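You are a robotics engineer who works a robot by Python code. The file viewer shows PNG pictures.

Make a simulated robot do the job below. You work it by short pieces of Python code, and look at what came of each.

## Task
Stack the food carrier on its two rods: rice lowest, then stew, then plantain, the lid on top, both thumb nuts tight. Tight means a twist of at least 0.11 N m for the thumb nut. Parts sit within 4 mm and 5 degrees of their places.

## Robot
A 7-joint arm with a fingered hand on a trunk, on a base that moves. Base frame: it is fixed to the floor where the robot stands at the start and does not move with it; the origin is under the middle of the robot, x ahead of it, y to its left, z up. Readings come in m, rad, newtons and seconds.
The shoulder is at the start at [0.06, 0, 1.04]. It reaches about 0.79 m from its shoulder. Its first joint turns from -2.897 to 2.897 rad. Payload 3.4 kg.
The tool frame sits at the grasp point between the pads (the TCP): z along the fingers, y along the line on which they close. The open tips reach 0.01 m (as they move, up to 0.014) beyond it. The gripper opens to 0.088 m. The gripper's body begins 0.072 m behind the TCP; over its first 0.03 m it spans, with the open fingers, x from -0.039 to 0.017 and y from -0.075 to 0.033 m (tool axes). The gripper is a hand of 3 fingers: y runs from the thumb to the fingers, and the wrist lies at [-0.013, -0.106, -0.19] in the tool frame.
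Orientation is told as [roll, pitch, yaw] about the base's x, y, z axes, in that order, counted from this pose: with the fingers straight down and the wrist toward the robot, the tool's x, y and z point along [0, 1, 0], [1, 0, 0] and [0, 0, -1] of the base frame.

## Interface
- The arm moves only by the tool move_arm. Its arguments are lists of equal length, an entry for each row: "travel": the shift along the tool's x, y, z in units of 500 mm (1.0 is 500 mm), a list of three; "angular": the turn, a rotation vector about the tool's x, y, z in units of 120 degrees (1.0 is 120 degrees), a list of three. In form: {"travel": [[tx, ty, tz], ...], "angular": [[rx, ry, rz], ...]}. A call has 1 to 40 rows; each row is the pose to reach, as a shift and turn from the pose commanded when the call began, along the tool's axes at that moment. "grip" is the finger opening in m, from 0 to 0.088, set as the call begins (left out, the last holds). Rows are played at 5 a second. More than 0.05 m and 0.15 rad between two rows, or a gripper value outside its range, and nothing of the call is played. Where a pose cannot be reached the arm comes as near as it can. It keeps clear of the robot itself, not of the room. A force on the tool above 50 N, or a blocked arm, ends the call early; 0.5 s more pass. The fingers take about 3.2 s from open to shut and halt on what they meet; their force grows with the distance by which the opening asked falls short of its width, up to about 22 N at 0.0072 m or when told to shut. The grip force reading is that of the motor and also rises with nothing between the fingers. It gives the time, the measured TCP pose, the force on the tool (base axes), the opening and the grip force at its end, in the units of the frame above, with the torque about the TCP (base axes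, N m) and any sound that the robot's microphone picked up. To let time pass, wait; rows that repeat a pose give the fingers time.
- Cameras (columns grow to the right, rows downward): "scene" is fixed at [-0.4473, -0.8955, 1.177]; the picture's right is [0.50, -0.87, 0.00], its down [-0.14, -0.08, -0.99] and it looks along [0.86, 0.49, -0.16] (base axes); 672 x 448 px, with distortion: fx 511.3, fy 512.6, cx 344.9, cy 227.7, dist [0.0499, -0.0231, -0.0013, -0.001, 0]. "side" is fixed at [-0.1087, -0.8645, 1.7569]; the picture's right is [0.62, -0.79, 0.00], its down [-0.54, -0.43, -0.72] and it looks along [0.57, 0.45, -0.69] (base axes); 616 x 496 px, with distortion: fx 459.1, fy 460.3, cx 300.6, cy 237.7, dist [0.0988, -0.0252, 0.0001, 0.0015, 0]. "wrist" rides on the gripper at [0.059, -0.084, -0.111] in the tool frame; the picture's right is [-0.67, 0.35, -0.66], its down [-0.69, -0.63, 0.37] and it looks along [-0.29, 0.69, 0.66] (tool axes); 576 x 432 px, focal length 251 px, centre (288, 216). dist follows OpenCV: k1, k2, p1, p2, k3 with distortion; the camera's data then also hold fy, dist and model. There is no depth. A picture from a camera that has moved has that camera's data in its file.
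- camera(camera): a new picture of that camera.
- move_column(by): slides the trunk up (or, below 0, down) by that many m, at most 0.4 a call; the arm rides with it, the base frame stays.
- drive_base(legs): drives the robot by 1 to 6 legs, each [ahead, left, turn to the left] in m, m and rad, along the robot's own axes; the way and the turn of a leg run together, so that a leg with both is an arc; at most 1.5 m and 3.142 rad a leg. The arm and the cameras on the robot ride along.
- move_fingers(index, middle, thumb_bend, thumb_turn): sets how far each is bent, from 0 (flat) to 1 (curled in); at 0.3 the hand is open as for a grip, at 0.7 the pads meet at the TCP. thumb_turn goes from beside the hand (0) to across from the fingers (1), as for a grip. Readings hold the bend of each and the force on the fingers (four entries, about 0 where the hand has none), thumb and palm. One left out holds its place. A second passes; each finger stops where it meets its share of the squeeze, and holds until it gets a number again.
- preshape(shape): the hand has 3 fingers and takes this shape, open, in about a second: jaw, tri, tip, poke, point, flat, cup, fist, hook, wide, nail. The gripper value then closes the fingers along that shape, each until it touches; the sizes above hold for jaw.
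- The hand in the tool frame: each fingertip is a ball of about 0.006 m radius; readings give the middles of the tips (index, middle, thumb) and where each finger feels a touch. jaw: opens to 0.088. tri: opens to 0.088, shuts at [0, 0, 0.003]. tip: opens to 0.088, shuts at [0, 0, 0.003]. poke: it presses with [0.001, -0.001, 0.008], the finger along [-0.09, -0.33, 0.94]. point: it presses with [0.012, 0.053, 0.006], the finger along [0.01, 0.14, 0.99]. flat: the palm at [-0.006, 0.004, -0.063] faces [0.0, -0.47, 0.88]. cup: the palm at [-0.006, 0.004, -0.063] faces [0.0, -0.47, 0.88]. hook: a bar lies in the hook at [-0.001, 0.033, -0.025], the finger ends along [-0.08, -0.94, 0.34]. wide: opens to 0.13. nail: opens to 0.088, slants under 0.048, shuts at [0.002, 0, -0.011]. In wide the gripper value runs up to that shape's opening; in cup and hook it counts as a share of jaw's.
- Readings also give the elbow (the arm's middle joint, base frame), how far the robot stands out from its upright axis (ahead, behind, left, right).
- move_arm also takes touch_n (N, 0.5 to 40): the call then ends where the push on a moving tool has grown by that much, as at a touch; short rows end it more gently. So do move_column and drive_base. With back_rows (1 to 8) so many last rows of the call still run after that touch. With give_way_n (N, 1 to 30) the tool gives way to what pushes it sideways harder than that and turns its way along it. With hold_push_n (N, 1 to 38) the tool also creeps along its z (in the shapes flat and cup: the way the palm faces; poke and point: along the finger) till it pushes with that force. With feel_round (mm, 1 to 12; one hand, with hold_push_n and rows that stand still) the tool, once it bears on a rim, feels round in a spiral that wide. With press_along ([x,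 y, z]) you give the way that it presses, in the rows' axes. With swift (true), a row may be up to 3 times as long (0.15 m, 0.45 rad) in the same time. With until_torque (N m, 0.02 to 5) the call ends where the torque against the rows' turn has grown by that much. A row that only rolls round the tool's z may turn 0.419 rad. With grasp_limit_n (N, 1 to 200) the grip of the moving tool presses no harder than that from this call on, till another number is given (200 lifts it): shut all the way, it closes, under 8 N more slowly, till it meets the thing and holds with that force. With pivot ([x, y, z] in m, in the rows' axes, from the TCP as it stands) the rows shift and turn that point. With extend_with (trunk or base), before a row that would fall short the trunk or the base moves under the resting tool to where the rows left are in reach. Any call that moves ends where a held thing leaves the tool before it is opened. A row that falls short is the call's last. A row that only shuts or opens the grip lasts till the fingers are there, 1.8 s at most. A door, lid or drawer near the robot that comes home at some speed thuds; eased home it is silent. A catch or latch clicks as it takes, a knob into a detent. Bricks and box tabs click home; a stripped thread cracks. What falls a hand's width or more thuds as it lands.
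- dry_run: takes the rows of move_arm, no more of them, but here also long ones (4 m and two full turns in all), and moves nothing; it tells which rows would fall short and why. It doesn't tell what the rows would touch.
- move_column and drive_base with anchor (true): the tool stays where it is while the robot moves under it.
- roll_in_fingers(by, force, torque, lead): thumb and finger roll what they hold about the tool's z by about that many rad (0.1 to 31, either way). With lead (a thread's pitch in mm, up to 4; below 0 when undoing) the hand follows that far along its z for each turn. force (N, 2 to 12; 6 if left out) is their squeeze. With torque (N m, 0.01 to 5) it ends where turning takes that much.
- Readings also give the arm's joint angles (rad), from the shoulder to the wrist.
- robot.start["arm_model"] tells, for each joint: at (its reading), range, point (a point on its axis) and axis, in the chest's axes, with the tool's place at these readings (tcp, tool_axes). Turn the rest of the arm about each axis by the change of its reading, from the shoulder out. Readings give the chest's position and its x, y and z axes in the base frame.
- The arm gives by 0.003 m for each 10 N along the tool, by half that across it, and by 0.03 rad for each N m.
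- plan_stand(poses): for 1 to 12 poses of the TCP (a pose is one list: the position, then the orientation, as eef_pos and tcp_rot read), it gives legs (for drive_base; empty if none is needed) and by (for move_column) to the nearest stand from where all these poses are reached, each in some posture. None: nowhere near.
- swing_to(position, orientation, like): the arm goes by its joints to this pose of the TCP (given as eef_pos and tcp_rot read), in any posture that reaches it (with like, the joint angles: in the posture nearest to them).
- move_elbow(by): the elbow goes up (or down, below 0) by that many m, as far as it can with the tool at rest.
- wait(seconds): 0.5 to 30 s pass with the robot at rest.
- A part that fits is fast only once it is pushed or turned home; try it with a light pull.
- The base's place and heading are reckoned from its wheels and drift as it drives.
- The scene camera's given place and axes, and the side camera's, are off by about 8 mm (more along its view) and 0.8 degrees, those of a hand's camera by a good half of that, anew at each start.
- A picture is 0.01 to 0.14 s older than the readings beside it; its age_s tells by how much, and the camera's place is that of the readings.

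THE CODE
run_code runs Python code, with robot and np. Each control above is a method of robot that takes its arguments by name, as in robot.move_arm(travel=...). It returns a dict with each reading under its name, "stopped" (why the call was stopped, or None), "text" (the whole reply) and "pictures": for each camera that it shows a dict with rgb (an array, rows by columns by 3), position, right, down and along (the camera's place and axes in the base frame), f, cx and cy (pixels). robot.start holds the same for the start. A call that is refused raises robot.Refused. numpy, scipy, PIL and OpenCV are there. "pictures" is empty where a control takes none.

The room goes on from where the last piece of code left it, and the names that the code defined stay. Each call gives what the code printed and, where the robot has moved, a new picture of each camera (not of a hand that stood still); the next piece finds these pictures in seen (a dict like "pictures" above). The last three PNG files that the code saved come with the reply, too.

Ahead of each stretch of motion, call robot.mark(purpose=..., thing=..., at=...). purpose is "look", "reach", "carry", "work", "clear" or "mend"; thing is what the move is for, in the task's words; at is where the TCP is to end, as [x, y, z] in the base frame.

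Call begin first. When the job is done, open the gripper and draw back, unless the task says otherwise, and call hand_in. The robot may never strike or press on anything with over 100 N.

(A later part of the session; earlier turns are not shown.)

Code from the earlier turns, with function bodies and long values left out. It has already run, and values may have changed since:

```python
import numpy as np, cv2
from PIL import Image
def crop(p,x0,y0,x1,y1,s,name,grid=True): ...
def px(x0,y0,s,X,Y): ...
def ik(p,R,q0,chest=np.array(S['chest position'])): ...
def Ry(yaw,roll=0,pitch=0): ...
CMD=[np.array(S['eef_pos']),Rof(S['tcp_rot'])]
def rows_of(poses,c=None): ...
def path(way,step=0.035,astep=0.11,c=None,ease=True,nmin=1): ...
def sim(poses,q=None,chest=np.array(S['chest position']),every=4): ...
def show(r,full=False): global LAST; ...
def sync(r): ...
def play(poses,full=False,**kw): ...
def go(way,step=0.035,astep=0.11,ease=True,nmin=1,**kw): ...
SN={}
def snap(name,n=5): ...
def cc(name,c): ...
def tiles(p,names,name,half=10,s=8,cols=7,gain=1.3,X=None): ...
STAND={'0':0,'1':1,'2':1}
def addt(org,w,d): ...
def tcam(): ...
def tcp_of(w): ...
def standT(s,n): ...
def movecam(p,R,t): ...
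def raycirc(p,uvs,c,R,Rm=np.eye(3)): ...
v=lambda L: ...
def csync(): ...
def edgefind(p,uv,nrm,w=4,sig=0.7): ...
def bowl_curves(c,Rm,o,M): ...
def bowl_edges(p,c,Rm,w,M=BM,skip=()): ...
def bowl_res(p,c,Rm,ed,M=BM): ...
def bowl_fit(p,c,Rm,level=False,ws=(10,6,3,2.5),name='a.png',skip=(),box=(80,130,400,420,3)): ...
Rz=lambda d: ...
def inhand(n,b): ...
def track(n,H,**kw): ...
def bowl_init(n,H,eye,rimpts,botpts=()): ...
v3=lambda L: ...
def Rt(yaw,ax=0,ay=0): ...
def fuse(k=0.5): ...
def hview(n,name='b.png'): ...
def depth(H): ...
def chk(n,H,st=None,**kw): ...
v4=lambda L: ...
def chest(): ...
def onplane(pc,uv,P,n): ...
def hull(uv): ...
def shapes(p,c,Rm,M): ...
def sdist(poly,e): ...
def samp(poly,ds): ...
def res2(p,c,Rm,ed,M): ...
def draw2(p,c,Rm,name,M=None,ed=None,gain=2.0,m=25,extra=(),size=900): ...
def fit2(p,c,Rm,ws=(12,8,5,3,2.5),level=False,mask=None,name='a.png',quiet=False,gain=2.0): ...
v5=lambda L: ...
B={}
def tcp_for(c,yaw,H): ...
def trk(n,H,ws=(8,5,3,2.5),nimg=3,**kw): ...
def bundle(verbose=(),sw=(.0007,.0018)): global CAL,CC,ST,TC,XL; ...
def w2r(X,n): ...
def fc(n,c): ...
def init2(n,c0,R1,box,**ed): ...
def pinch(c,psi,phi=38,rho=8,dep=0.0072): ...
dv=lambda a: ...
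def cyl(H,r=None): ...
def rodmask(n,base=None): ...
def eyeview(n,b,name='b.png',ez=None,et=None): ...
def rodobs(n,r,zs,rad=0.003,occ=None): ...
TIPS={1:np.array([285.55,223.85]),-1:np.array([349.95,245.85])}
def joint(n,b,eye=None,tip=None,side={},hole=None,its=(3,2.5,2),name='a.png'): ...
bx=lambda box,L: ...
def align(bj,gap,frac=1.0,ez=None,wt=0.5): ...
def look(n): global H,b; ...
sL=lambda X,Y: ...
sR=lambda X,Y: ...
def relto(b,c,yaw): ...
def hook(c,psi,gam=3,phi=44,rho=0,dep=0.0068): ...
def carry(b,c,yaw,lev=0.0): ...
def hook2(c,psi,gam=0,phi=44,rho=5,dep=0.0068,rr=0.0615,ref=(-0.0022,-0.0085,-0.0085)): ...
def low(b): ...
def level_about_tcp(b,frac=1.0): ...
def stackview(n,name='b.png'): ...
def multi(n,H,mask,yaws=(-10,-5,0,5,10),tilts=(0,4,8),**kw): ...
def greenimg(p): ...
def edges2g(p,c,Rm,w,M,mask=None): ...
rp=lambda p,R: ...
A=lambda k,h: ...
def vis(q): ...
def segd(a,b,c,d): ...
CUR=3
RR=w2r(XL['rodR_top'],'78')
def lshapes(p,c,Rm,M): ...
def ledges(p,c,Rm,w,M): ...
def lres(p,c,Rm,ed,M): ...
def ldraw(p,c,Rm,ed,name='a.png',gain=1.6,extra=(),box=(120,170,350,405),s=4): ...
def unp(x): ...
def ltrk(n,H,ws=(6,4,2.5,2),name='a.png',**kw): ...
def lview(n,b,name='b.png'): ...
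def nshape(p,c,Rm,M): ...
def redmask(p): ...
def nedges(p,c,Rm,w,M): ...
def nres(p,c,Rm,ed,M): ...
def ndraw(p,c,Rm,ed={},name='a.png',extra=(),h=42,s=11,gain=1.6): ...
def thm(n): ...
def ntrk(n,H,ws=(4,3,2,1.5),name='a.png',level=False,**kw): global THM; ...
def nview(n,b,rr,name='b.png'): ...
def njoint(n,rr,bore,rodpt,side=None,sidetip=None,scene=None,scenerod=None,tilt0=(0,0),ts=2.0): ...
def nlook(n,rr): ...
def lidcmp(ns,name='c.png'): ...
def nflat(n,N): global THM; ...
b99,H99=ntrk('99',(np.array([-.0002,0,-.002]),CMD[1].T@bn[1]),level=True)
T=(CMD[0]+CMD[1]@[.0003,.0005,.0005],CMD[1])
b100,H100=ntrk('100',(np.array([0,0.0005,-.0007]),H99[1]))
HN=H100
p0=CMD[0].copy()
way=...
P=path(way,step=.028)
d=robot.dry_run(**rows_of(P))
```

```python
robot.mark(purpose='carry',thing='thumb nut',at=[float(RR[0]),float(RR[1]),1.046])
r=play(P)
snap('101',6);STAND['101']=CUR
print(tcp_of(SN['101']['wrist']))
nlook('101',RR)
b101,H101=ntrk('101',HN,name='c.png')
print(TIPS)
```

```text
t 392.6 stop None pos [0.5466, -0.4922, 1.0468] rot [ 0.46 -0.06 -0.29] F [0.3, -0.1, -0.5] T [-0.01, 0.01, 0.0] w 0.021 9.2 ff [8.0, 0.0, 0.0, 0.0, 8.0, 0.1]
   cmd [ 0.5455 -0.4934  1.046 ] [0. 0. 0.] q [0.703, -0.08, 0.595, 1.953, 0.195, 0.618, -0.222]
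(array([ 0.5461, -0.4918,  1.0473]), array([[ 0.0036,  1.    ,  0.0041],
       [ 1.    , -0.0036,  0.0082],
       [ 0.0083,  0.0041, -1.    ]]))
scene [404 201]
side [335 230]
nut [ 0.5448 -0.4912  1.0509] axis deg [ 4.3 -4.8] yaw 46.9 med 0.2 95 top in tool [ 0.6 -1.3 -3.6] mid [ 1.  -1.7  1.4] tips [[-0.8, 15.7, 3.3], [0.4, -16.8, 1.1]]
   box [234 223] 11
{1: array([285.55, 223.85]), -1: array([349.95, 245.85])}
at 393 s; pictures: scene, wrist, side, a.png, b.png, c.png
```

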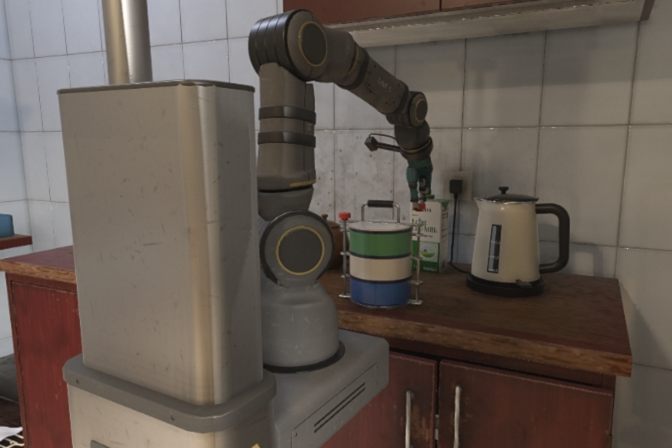

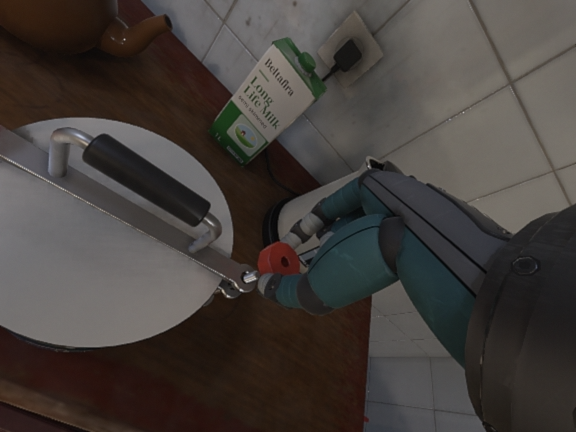

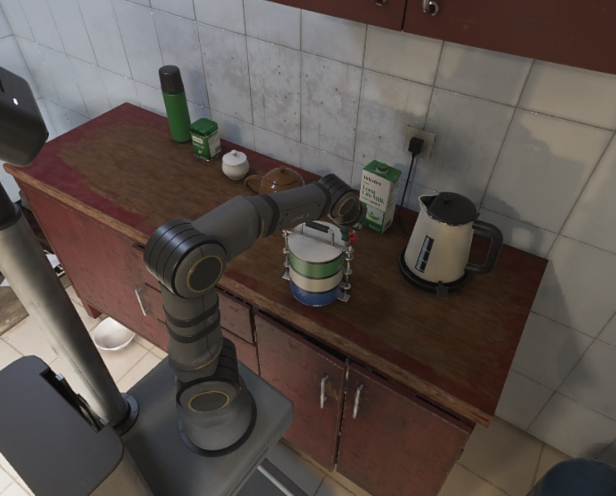

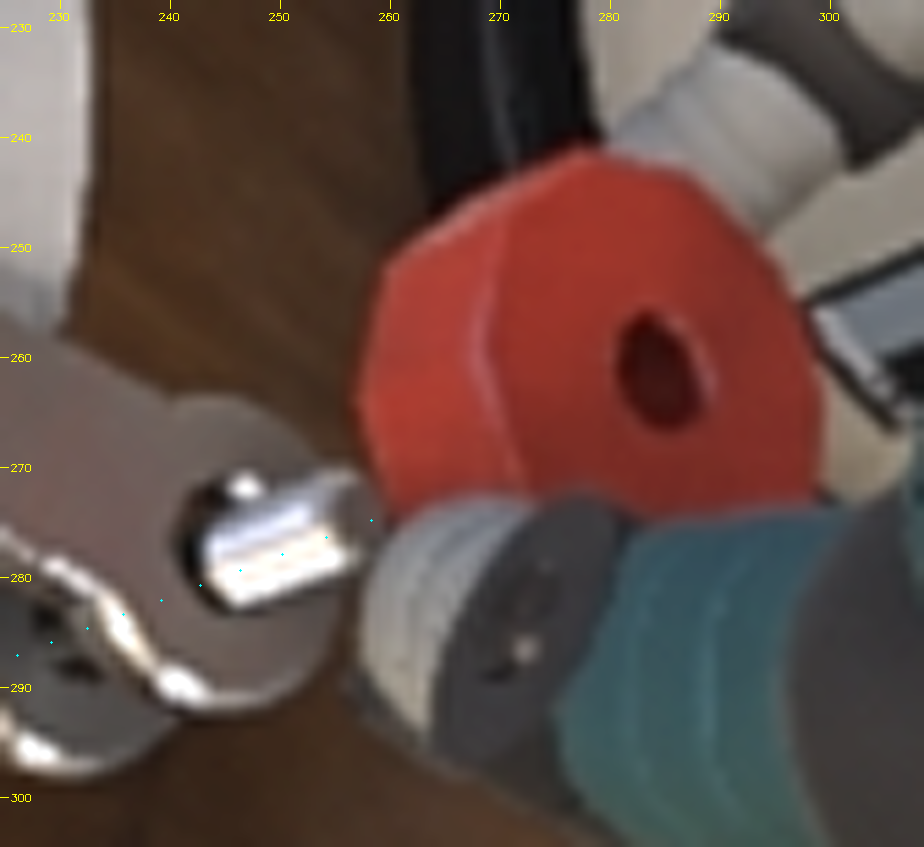

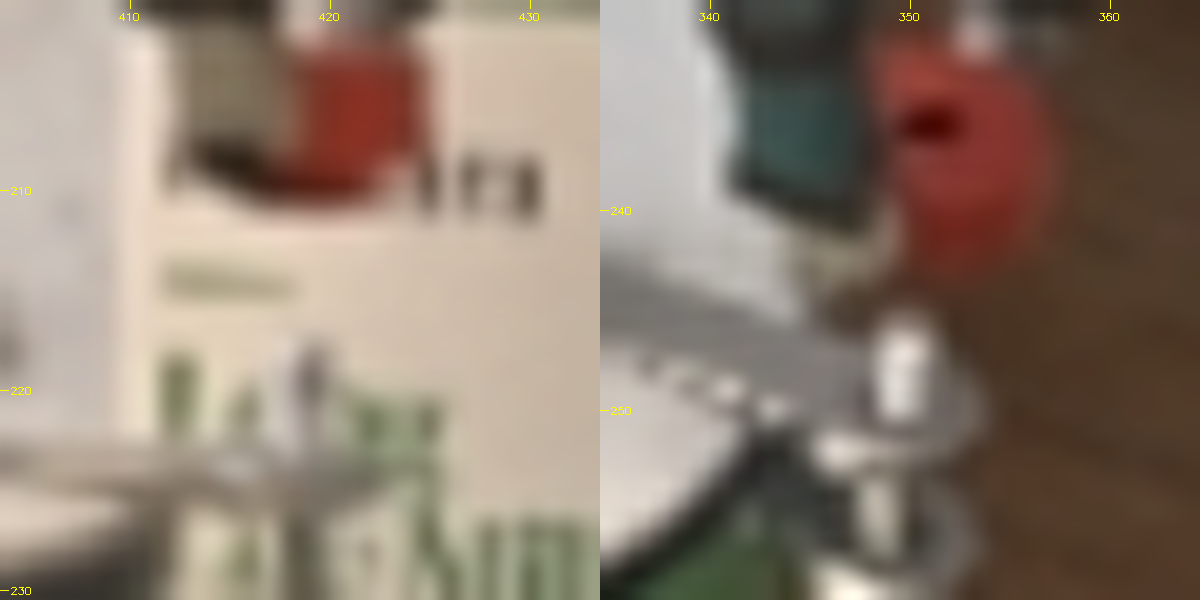

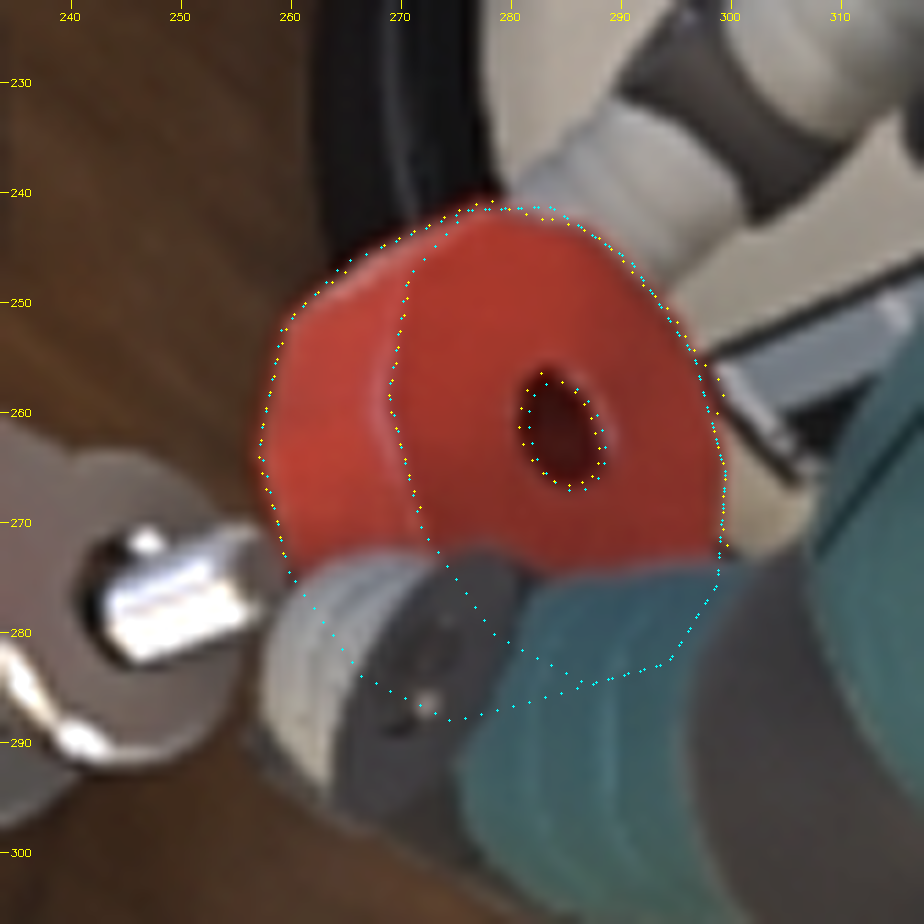

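```python
o=njoint('101',RR,np.array(px(225,228,11,659,371)),[px(225,228,11,235,559),px(225,228,11,350,516)],side=np.array(px(335,230,20,329,124)),sidetip=TIPS[-1],scene=np.array(px(404,201,20,303,213)),scenerod=np.array([418.5,217.3]))
```

```text
top-rod [ 1.5  0.7 27.9] bottom-rod [ 1.4  0.6 14.2] tilt [0.2 0.2] res [-0.   0.7  0.3 -0.3  0.  -0.1  0.1  0.1 -0.1 -0.2  0.4  0.   0.7  0.2  1.9 -0.1 -1.7]
at 393 s; pictures: none, as the robot has not moved
```

```python
robot.mark(purpose='carry',thing='thumb nut',at=[float(RR[0]-.0012),float(RR[1]-.0007),1.023])
r=go([(CMD[0]+[-.0012,-.0007,-.011],CMD[1])],step=.004)
snap('102',6);STAND['102']=CUR
print(tcp_of(SN['102']['wrist']))
nlook('102',RR)
```

```text
t 394.1 stop None pos [0.5445, -0.4935, 1.0356] rot [ 0.46 -0.06 -0.29] F [-0.7, 0.2, -0.5] T [0.01, 0.03, -0.01] w 0.021 8.9 ff [8.0, 0.0, 0.0, 0.1, 8.1, 0.1]
   cmd [ 0.5443 -0.4941  1.035 ] [0. 0. 0.] q [0.7, -0.073, 0.593, 1.984, 0.199, 0.581, -0.23]
(array([ 0.5463, -0.4929,  1.0368]), array([[ 0.0024,  1.    ,  0.0033],
       [ 1.    , -0.0024,  0.0052],
       [ 0.0052,  0.0032, -1.    ]]))
scene [404 201]
side [335 230]
at 394 s; pictures: scene, wrist, side, a.png, b.png
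```

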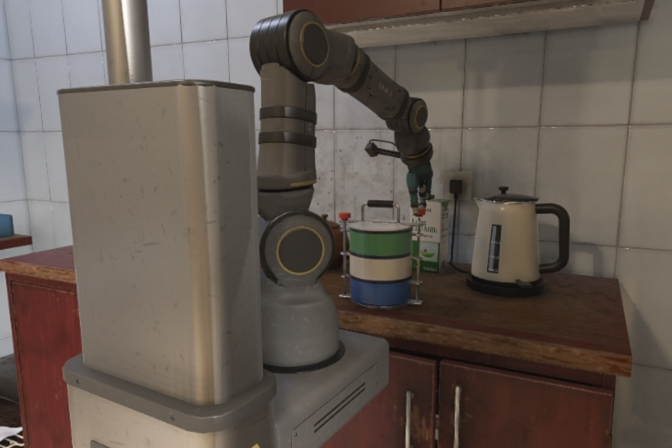

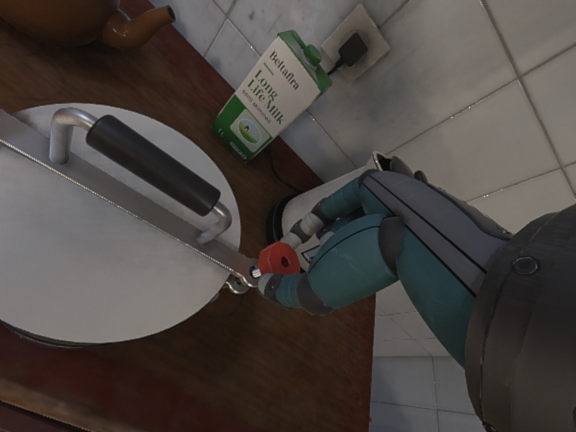

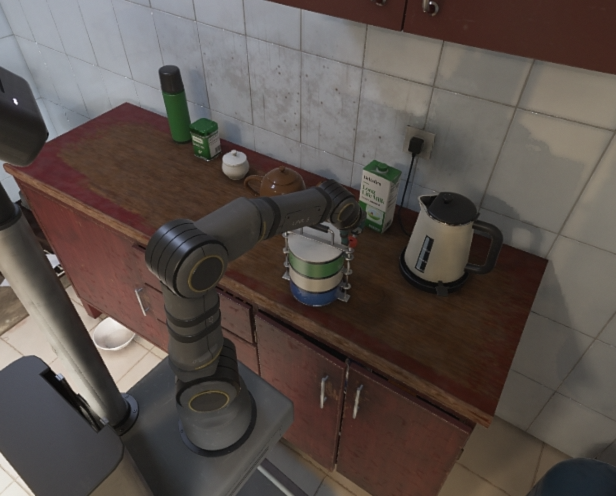

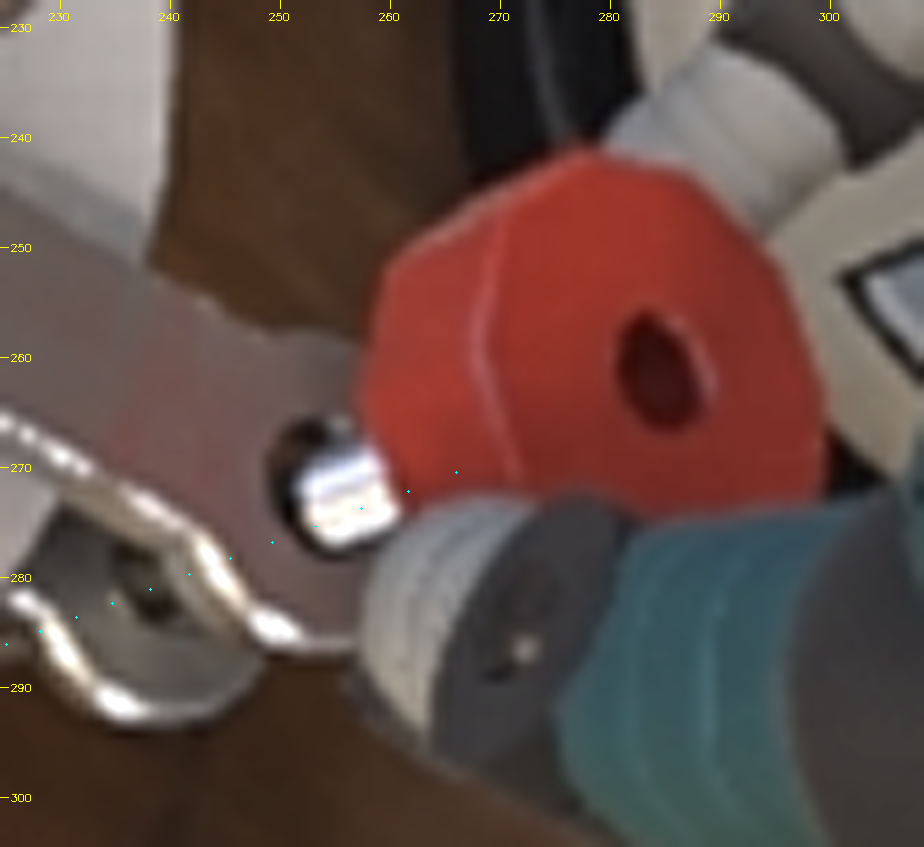

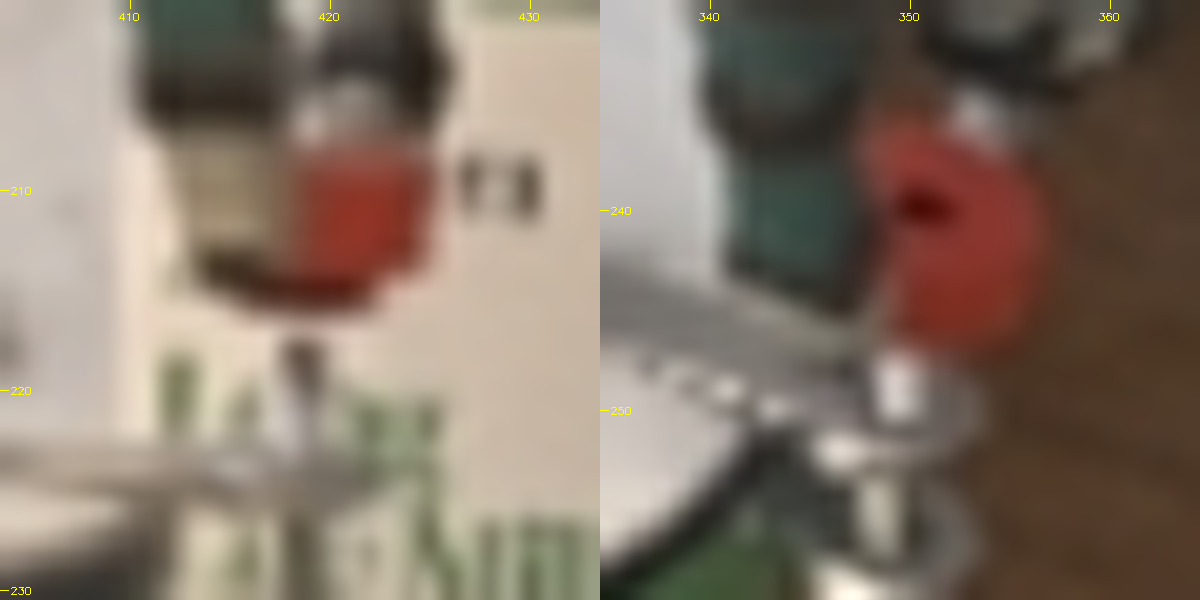

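```python
o=njoint('102',RR,np.array(px(225,228,11,660,373)),[px(225,228,11,320,503),px(225,228,11,380,480)],side=np.array(px(335,230,20,324,206)),sidetip=TIPS[-1],scene=np.array(px(404,201,20,304,315)),scenerod=np.array([418.6,217.4]))
```

```text
top-rod [ 0.4 -0.3 17.4] bottom-rod [ 0.3 -0.2  3.7] tilt [ 0.5 -0.4] res [-0.6  1.3 -0.  -0.5 -0.2 -0.1  0.2 -0.2 -0.2 -0.1  0.3  0.2  0.3  0.2  1.3  0.3 -1.5]
at 394 s; pictures: none, as the robot has not moved
```

```python
p0=CMD[0].copy()
P=[(p0+[-.0002,0,-.0015],CMD[1]),(p0+[-.0003,0.0001,-.0027],CMD[1])]+[(p0+[-.0003,0.0001,-.0027-.0007*i],CMD[1]) for i in range(1,19)]
r=play(P,touch_n=2,full=True)
snap('103',6);STAND['103']=CUR
print(tcp_of(SN['103']['wrist']))
nlook('103',RR)
```

```text
clock: 397.7
eef_pos: [0.5447, -0.494, 1.0248]
tcp_rot: [0.008, -0.001, -0.005]
ft_force: [0.3, 0.0, -0.5]
wrist_torque: [0.01, -0.03, 0.02]
gripper_width: 0.0208
gripper_force: 8.3
shape: tip
bend: [0.6, 1.0, 0.61, 1.0]
finger forces: [8.0, 0.0, 0.1, 0.0, 8.0, 0.1]
fingertips: [[-0.0008, 0.0157, 0.0033], [-0.0074, -0.0013, -0.0489], [-0.0002, -0.0151, 0.002]]
touch: [[0.0014, 0.0134, 0.0039], -, [-0.0006, -0.0119, 0.0021]]
joint angles: [0.696, -0.061, 0.593, 2.011, 0.195, 0.543, -0.232]
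elbow: [0.1415, -0.4717, 1.3007]
joints allow a turn about the tool's z of: [2.269, -2.443]
trunk travel left (down, up): [-0.512, 0.078]
robot x, y, heading: [0.0626, -0.4775, -0.01]
stands out: [0.524, 0.277, 0.274, 0.275]
chest position: [0.0578, -0.476, 1.04]
chest axes: [[1.0, -0.0096, 0.0004], [0.0096, 1.0, -0.0006], [-0.0004, 0.0006, 1.0]]
stopped in row 16: the force on the tool changed by as much as was asked; the commanded pose now lies on the row's line, as far along as the tool got
(array([ 0.5449, -0.492 ,  1.0255]), array([[ 0.0032,  1.    ,  0.0022],
       [ 1.    , -0.0032,  0.0071],
       [ 0.0071,  0.0022, -1.    ]]))
scene [404 201]
side [335 230]
at 398 s; pictures: scene, wrist, side, a.png, b.png
```

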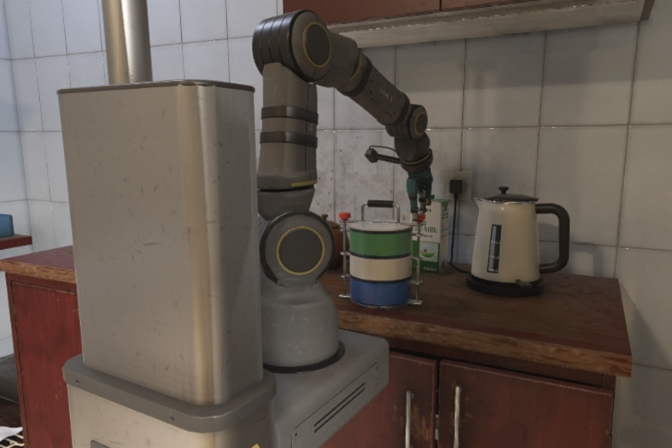

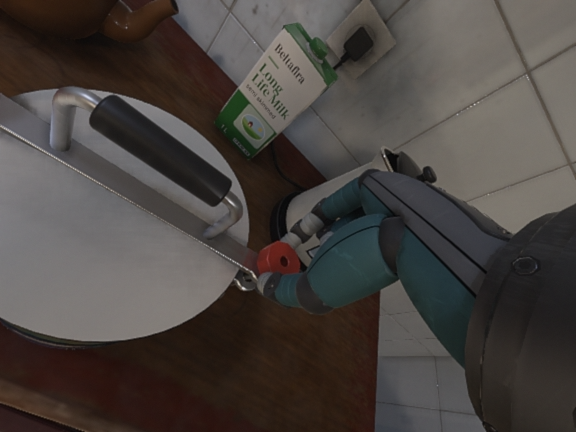

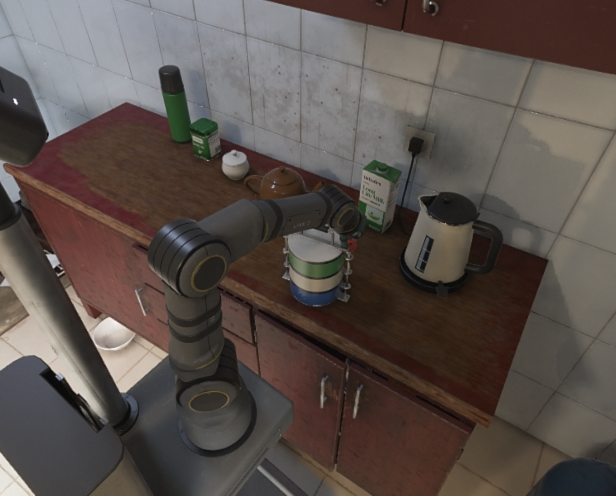

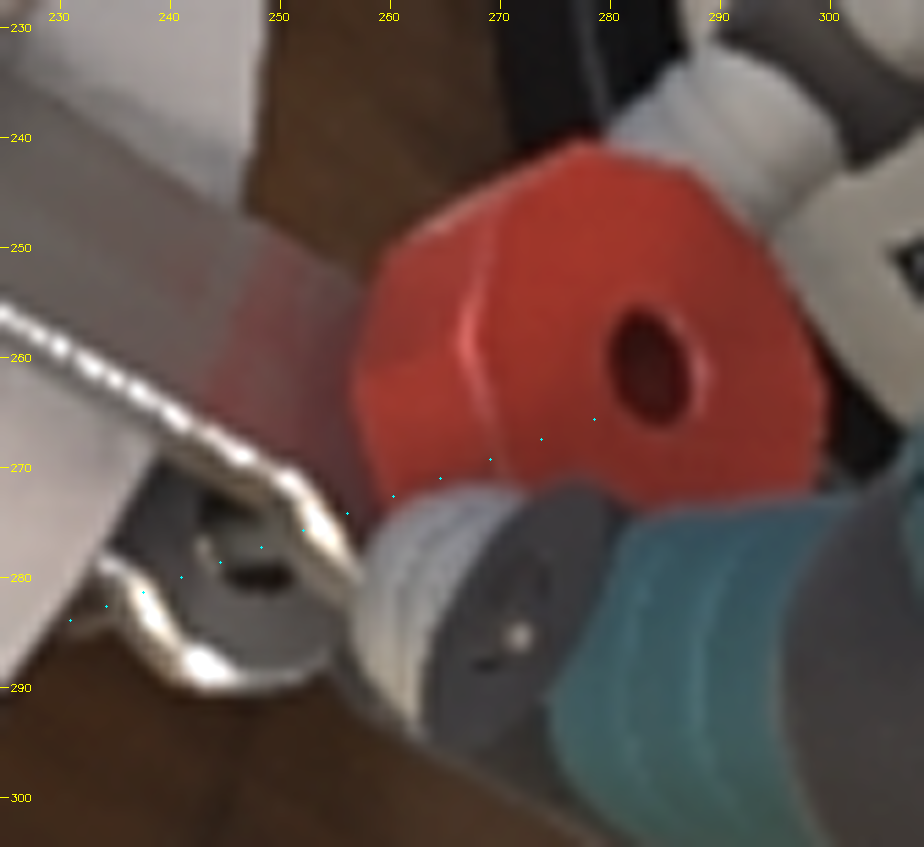

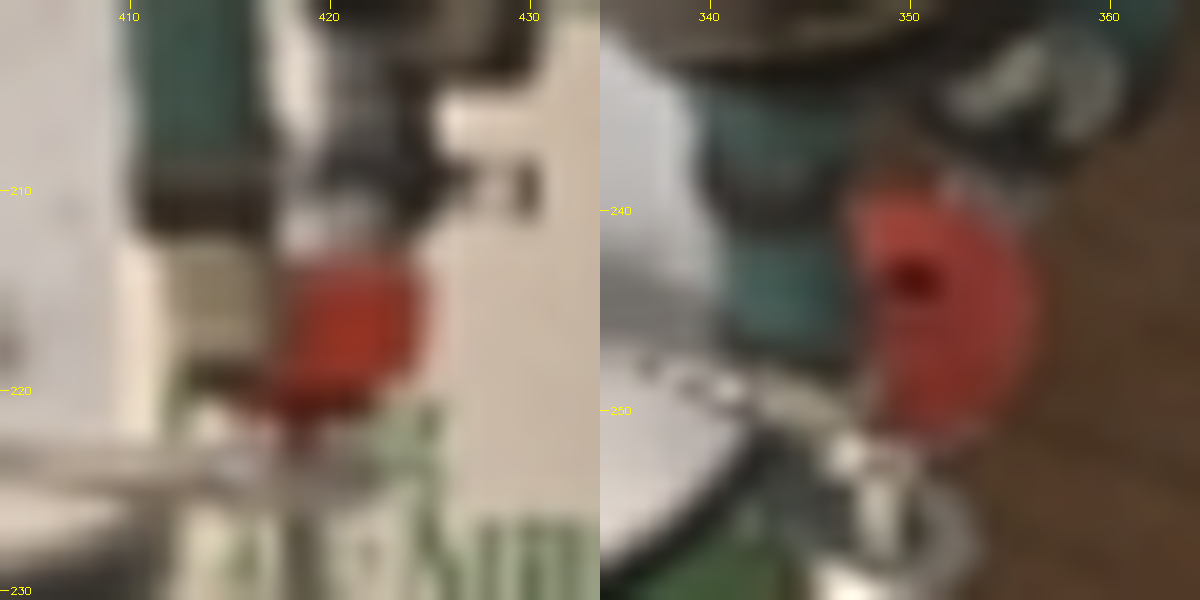

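```python
for k in ['90','91','92','93','94','95','96','97','101','102','103']:
    if k in SN:
        q=SN[k]['r'];print(k,q['clock'],q['eef_pos'],tcp_of(SN[k]['wrist'])[0],q['ft_force'],q['gripper_width'],q['stopped'])
print(SN['92']['r']['text'][-600:])
print(SN['93']['r']['text'][-600:])
Image.fromarray(np.hstack([crop(np.clip(SN[k]['wrist']['rgb']*1.5,0,255),235,228,309,300,6,None) for k in ('91','92','103')])).save('a.png')
```

```text
90 246.9 [0.5127, -0.3302, 1.0475] [ 0.512  -0.3309  1.0478] [-1.0, 0.1, 0.1] 0.0233 None
91 248.4 [0.513, -0.3316, 1.0367] [ 0.5134 -0.3304  1.0357] [-0.8, -0.1, 0.3] 0.0234 None
92 250.8 [0.5127, -0.3305, 1.0283] [ 0.5123 -0.3299  1.0294] [-0.5, 0.0, -0.2] 0.0234 None
93 253.2 [0.5125, -0.3317, 1.0234] [ 0.5118 -0.3312  1.0242] [0.6, 0.0, 2.2] 0.0238 stopped in row 8: the force on the tool changed by as much as was asked; the commanded pose now lies on the row's line, as far along as the tool got
94 277.5 [0.5129, -0.3305, 1.0212] [ 0.5139 -0.3306  1.0235] [0.8, 0.1, 0.2] 0.0249 None
95 341.1 [0.5136, -0.3308, 1.02] [ 0.5129 -0.3306  1.0201] [0.3, 0.4, 1.3] 0.0305 the twist at the wrist rose to the torque asked for
96 350.8 [0.5095, -0.334, 1.0201] [ 0.5105 -0.3356  1.0207] [0.2, 0.1, -1.0] 0.0323 None
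97 376.8 [0.5115, -0.3315, 1.0197] [ 0.5124 -0.3321  1.0201] [0.4, -0.4, -0.3] 0.0291 None
101 392.6 [0.5466, -0.4922, 1.0468] [ 0.5461 -0.4918  1.0473] [0.3, -0.1, -0.5] 0.021 None
102 394.1 [0.5445, -0.4935, 1.0356] [ 0.5463 -0.4929  1.0368] [-0.7, 0.2, -0.5] 0.021 None
103 397.7 [0.5447, -0.494, 1.0248] [ 0.5449 -0.492   1.0255] [0.3, 0.0, -0.5] 0.0208 stopped in row 16: the force on the tool changed by as much as was asked; the commanded pose now lies on the row's line, as far along as the tool got
.0, 0.1, 0.1, 3.3, 0.0]
fingertips: [[0.0016, 0.0172, 0.0032], [-0.0068, -0.0029, -0.0468], [0.0014, -0.0176, 0.0017]]
touch: [[0.0001, 0.0128, 0.0029], -, [0.0024, -0.0131, 0.0028]]
joint angles: [1.162, -0.555, 1.306, 2.019, 0.621, 0.682, -0.106]
elbow: [0.0975, -0.3448, 1.2639]
joints allow a turn about the tool's z of: [2.094, -2.793]
trunk travel left (down, up): [-0.514, 0.076]
robot x, y, heading: [0.0626, -0.4775, -0.01]
stands out: [0.491, 0.277, 0.274, 0.275]
chest position: [0.0579, -0.4762, 1.0395]
chest axes: [[1.0, -0.0097, 0.0005], [0.0097, 1.0, -0.0009], [-0.0005, 0.0009, 1.0]]
.003], -, [0.0008, -0.0126, 0.002]]
joint angles: [1.162, -0.552, 1.312, 2.03, 0.623, 0.668, -0.108]
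elbow: [0.0984, -0.345, 1.2677]
joints allow a turn about the tool's z of: [2.094, -2.793]
trunk travel left (down, up): [-0.513, 0.077]
robot x, y, heading: [0.0626, -0.4775, -0.01]
stands out: [0.491, 0.277, 0.274, 0.275]
chest position: [0.0579, -0.4763, 1.0395]
chest axes: [[1.0, -0.0097, 0.0006], [0.0097, 1.0, -0.0009], [-0.0006, 0.0009, 1.0]]
stopped in row 8: the force on the tool changed by as much as was asked; the commanded pose now lies on the row's line, as far along as the tool got
at 398 s; pictures: a.png
```

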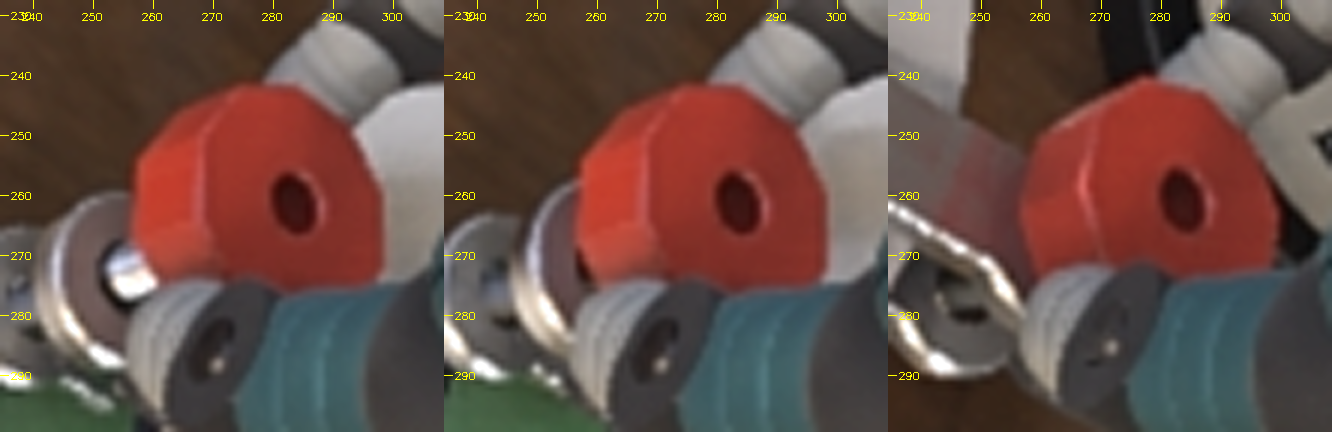

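```python
robot.mark(purpose='work',thing='thumb nut',at=[0.545,-0.4935,1.020])
p0=CMD[0].copy()
P=[(p0+[0,0,-.0005*i],CMD[1]) for i in range(1,5)]
r=play(P,touch_n=2,full=True)
sync(r)
snap('104',6);STAND['104']=CUR
print(tcp_of(SN['104']['wrist']))
nlook('104',RR)
```

```text
clock: 399.2
eef_pos: [0.5448, -0.4936, 1.0245]
tcp_rot: [0.008, -0.001, -0.005]
ft_force: [0.1, 0.1, 0.7]
wrist_torque: [-0.01, -0.05, -0.02]
gripper_width: 0.0207
gripper_force: 9.1
shape: tip
bend: [0.6, 1.0, 0.61, 1.0]
finger forces: [8.2, 0.0, 0.1, 0.0, 8.2, 0.0]
fingertips: [[-0.0008, 0.0157, 0.0033], [-0.0074, -0.0013, -0.0489], [0.0006, -0.017, 0.0021]]
touch: [[0.0001, 0.0127, 0.0028], -, [0.0007, -0.012, 0.0016]]
joint angles: [0.696, -0.059, 0.593, 2.011, 0.19, 0.541, -0.227]
elbow: [0.1415, -0.4717, 1.3007]
joints allow a turn about the tool's z of: [0.0, -2.443]
trunk travel left (down, up): [-0.512, 0.078]
robot x, y, heading: [0.0626, -0.4775, -0.01]
stands out: [0.524, 0.277, 0.274, 0.275]
chest position: [0.0576, -0.4761, 1.04]
chest axes: [[1.0, -0.0096, 0.0005], [0.0096, 1.0, -0.0006], [-0.0005, 0.0006, 1.0]]
stopped in row 4: the force on the tool changed by as much as was asked; the commanded pose now lies on the row's line, as far along as the tool got
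(array([ 0.5451, -0.4916,  1.0252]), array([[ 0.0039,  1.    ,  0.0023],
       [ 1.    , -0.0039,  0.007 ],
       [ 0.007 ,  0.0022, -1.    ]]))
scene [404 201]
side [335 230]
at 399 s; pictures: scene, wrist, side, a.png, b.png
```

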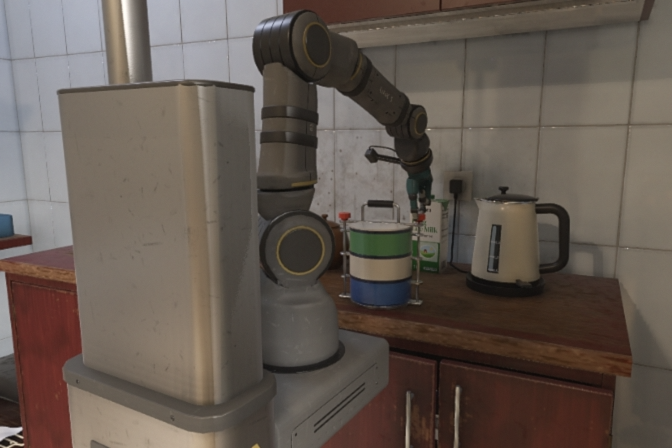

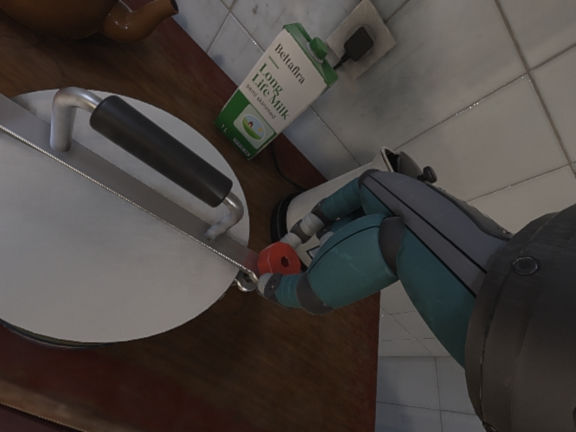

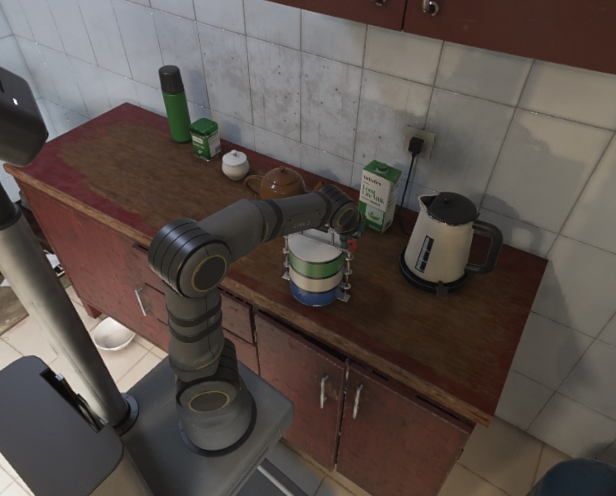

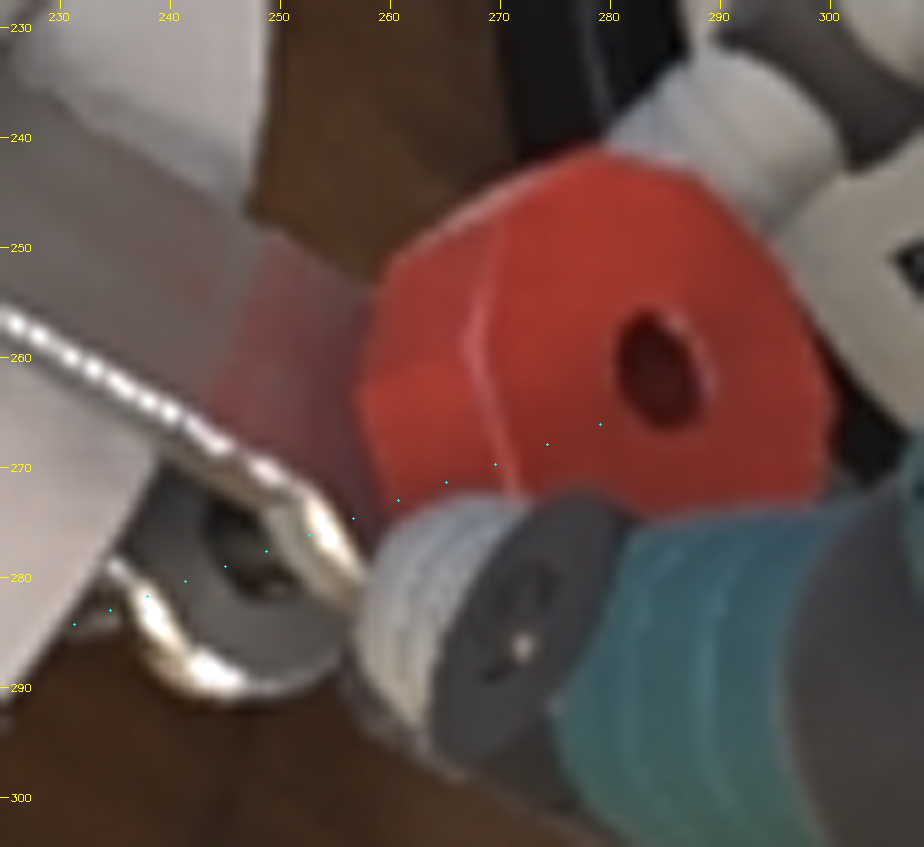

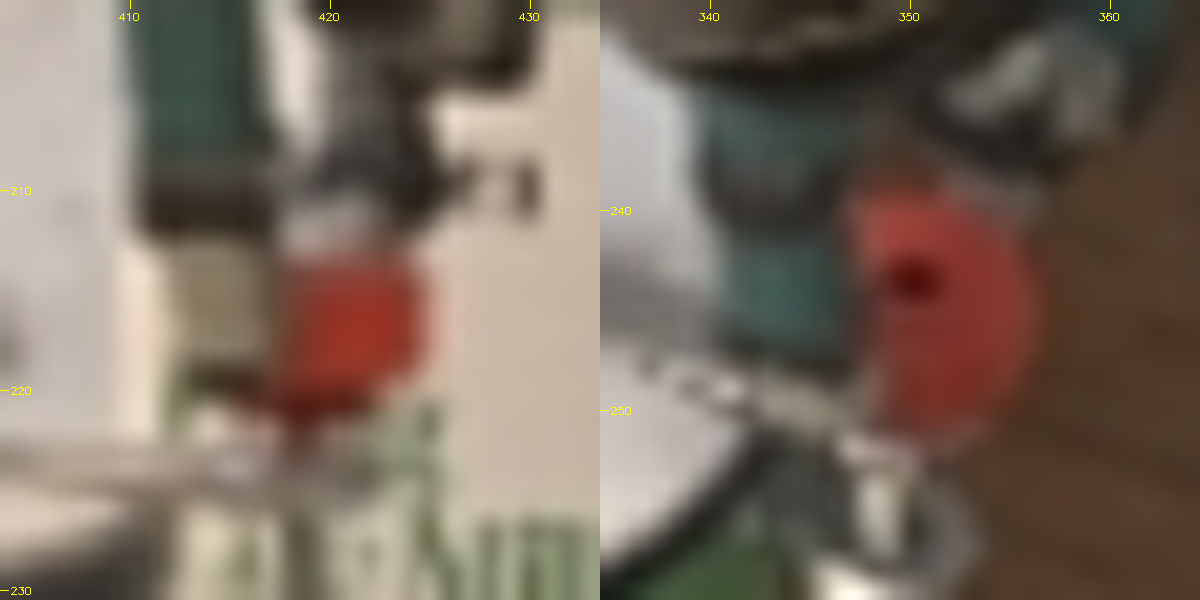

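```python
r=robot.roll_in_fingers(by=25,lead=1.2,torque=0.16)
sync(r);show(r,True)
snap('105',6);STAND['105']=CUR
print(tcp_of(SN['105']['wrist']))
nlook('105',RR);lidcmp(('104','105'))
```

```text
clock: 499.9
eef_pos: [0.5459, -0.4886, 1.0203]
tcp_rot: [0.005, 0.008, 0.578]
ft_force: [0.3, -0.4, -0.7]
mean force: [-0.46, 1.19, 0.15]
wrist_torque: [0.01, -0.02, -0.01]
gripper_width: 0.059
gripper_force: 0.1
shape: tip
bend: [0.44, 0.94, 0.44, 0.99]
finger forces: [0.0, 0.0, 0.0, 0.0, 0.1, 0.1]
fingertips: [[0.0013, 0.0338, 0.0039], [-0.0066, -0.0021, -0.0411], [0.0006, -0.0362, 0.0034]]
joint angles: [0.621, 0.099, 0.422, 1.866, 0.576, 0.805, -1.122]
elbow: [0.1723, -0.5, 1.2954]
trunk travel left (down, up): [-0.512, 0.078]
robot x, y, heading: [0.0626, -0.4775, -0.01]
stands out: [0.529, 0.277, 0.274, 0.275]
chest position: [0.0578, -0.4763, 1.04]
chest axes: [[1.0, -0.0097, 0.0004], [0.0097, 1.0, -0.0004], [-0.0004, 0.0004, 1.0]]
fingers rolled: 23.038
strokes: 34
stopped: the twist at the wrist rose to the torque asked for
(array([ 0.5473, -0.4908,  1.0198]), array([[-0.5479,  0.8365, -0.0111],
       [ 0.8365,  0.548 , -0.0005],
       [ 0.0056, -0.0095, -0.9999]]))
scene [404 201]
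side [335 230]
at 500 s; pictures: scene, wrist, side, a.png, b.png, c.png
```

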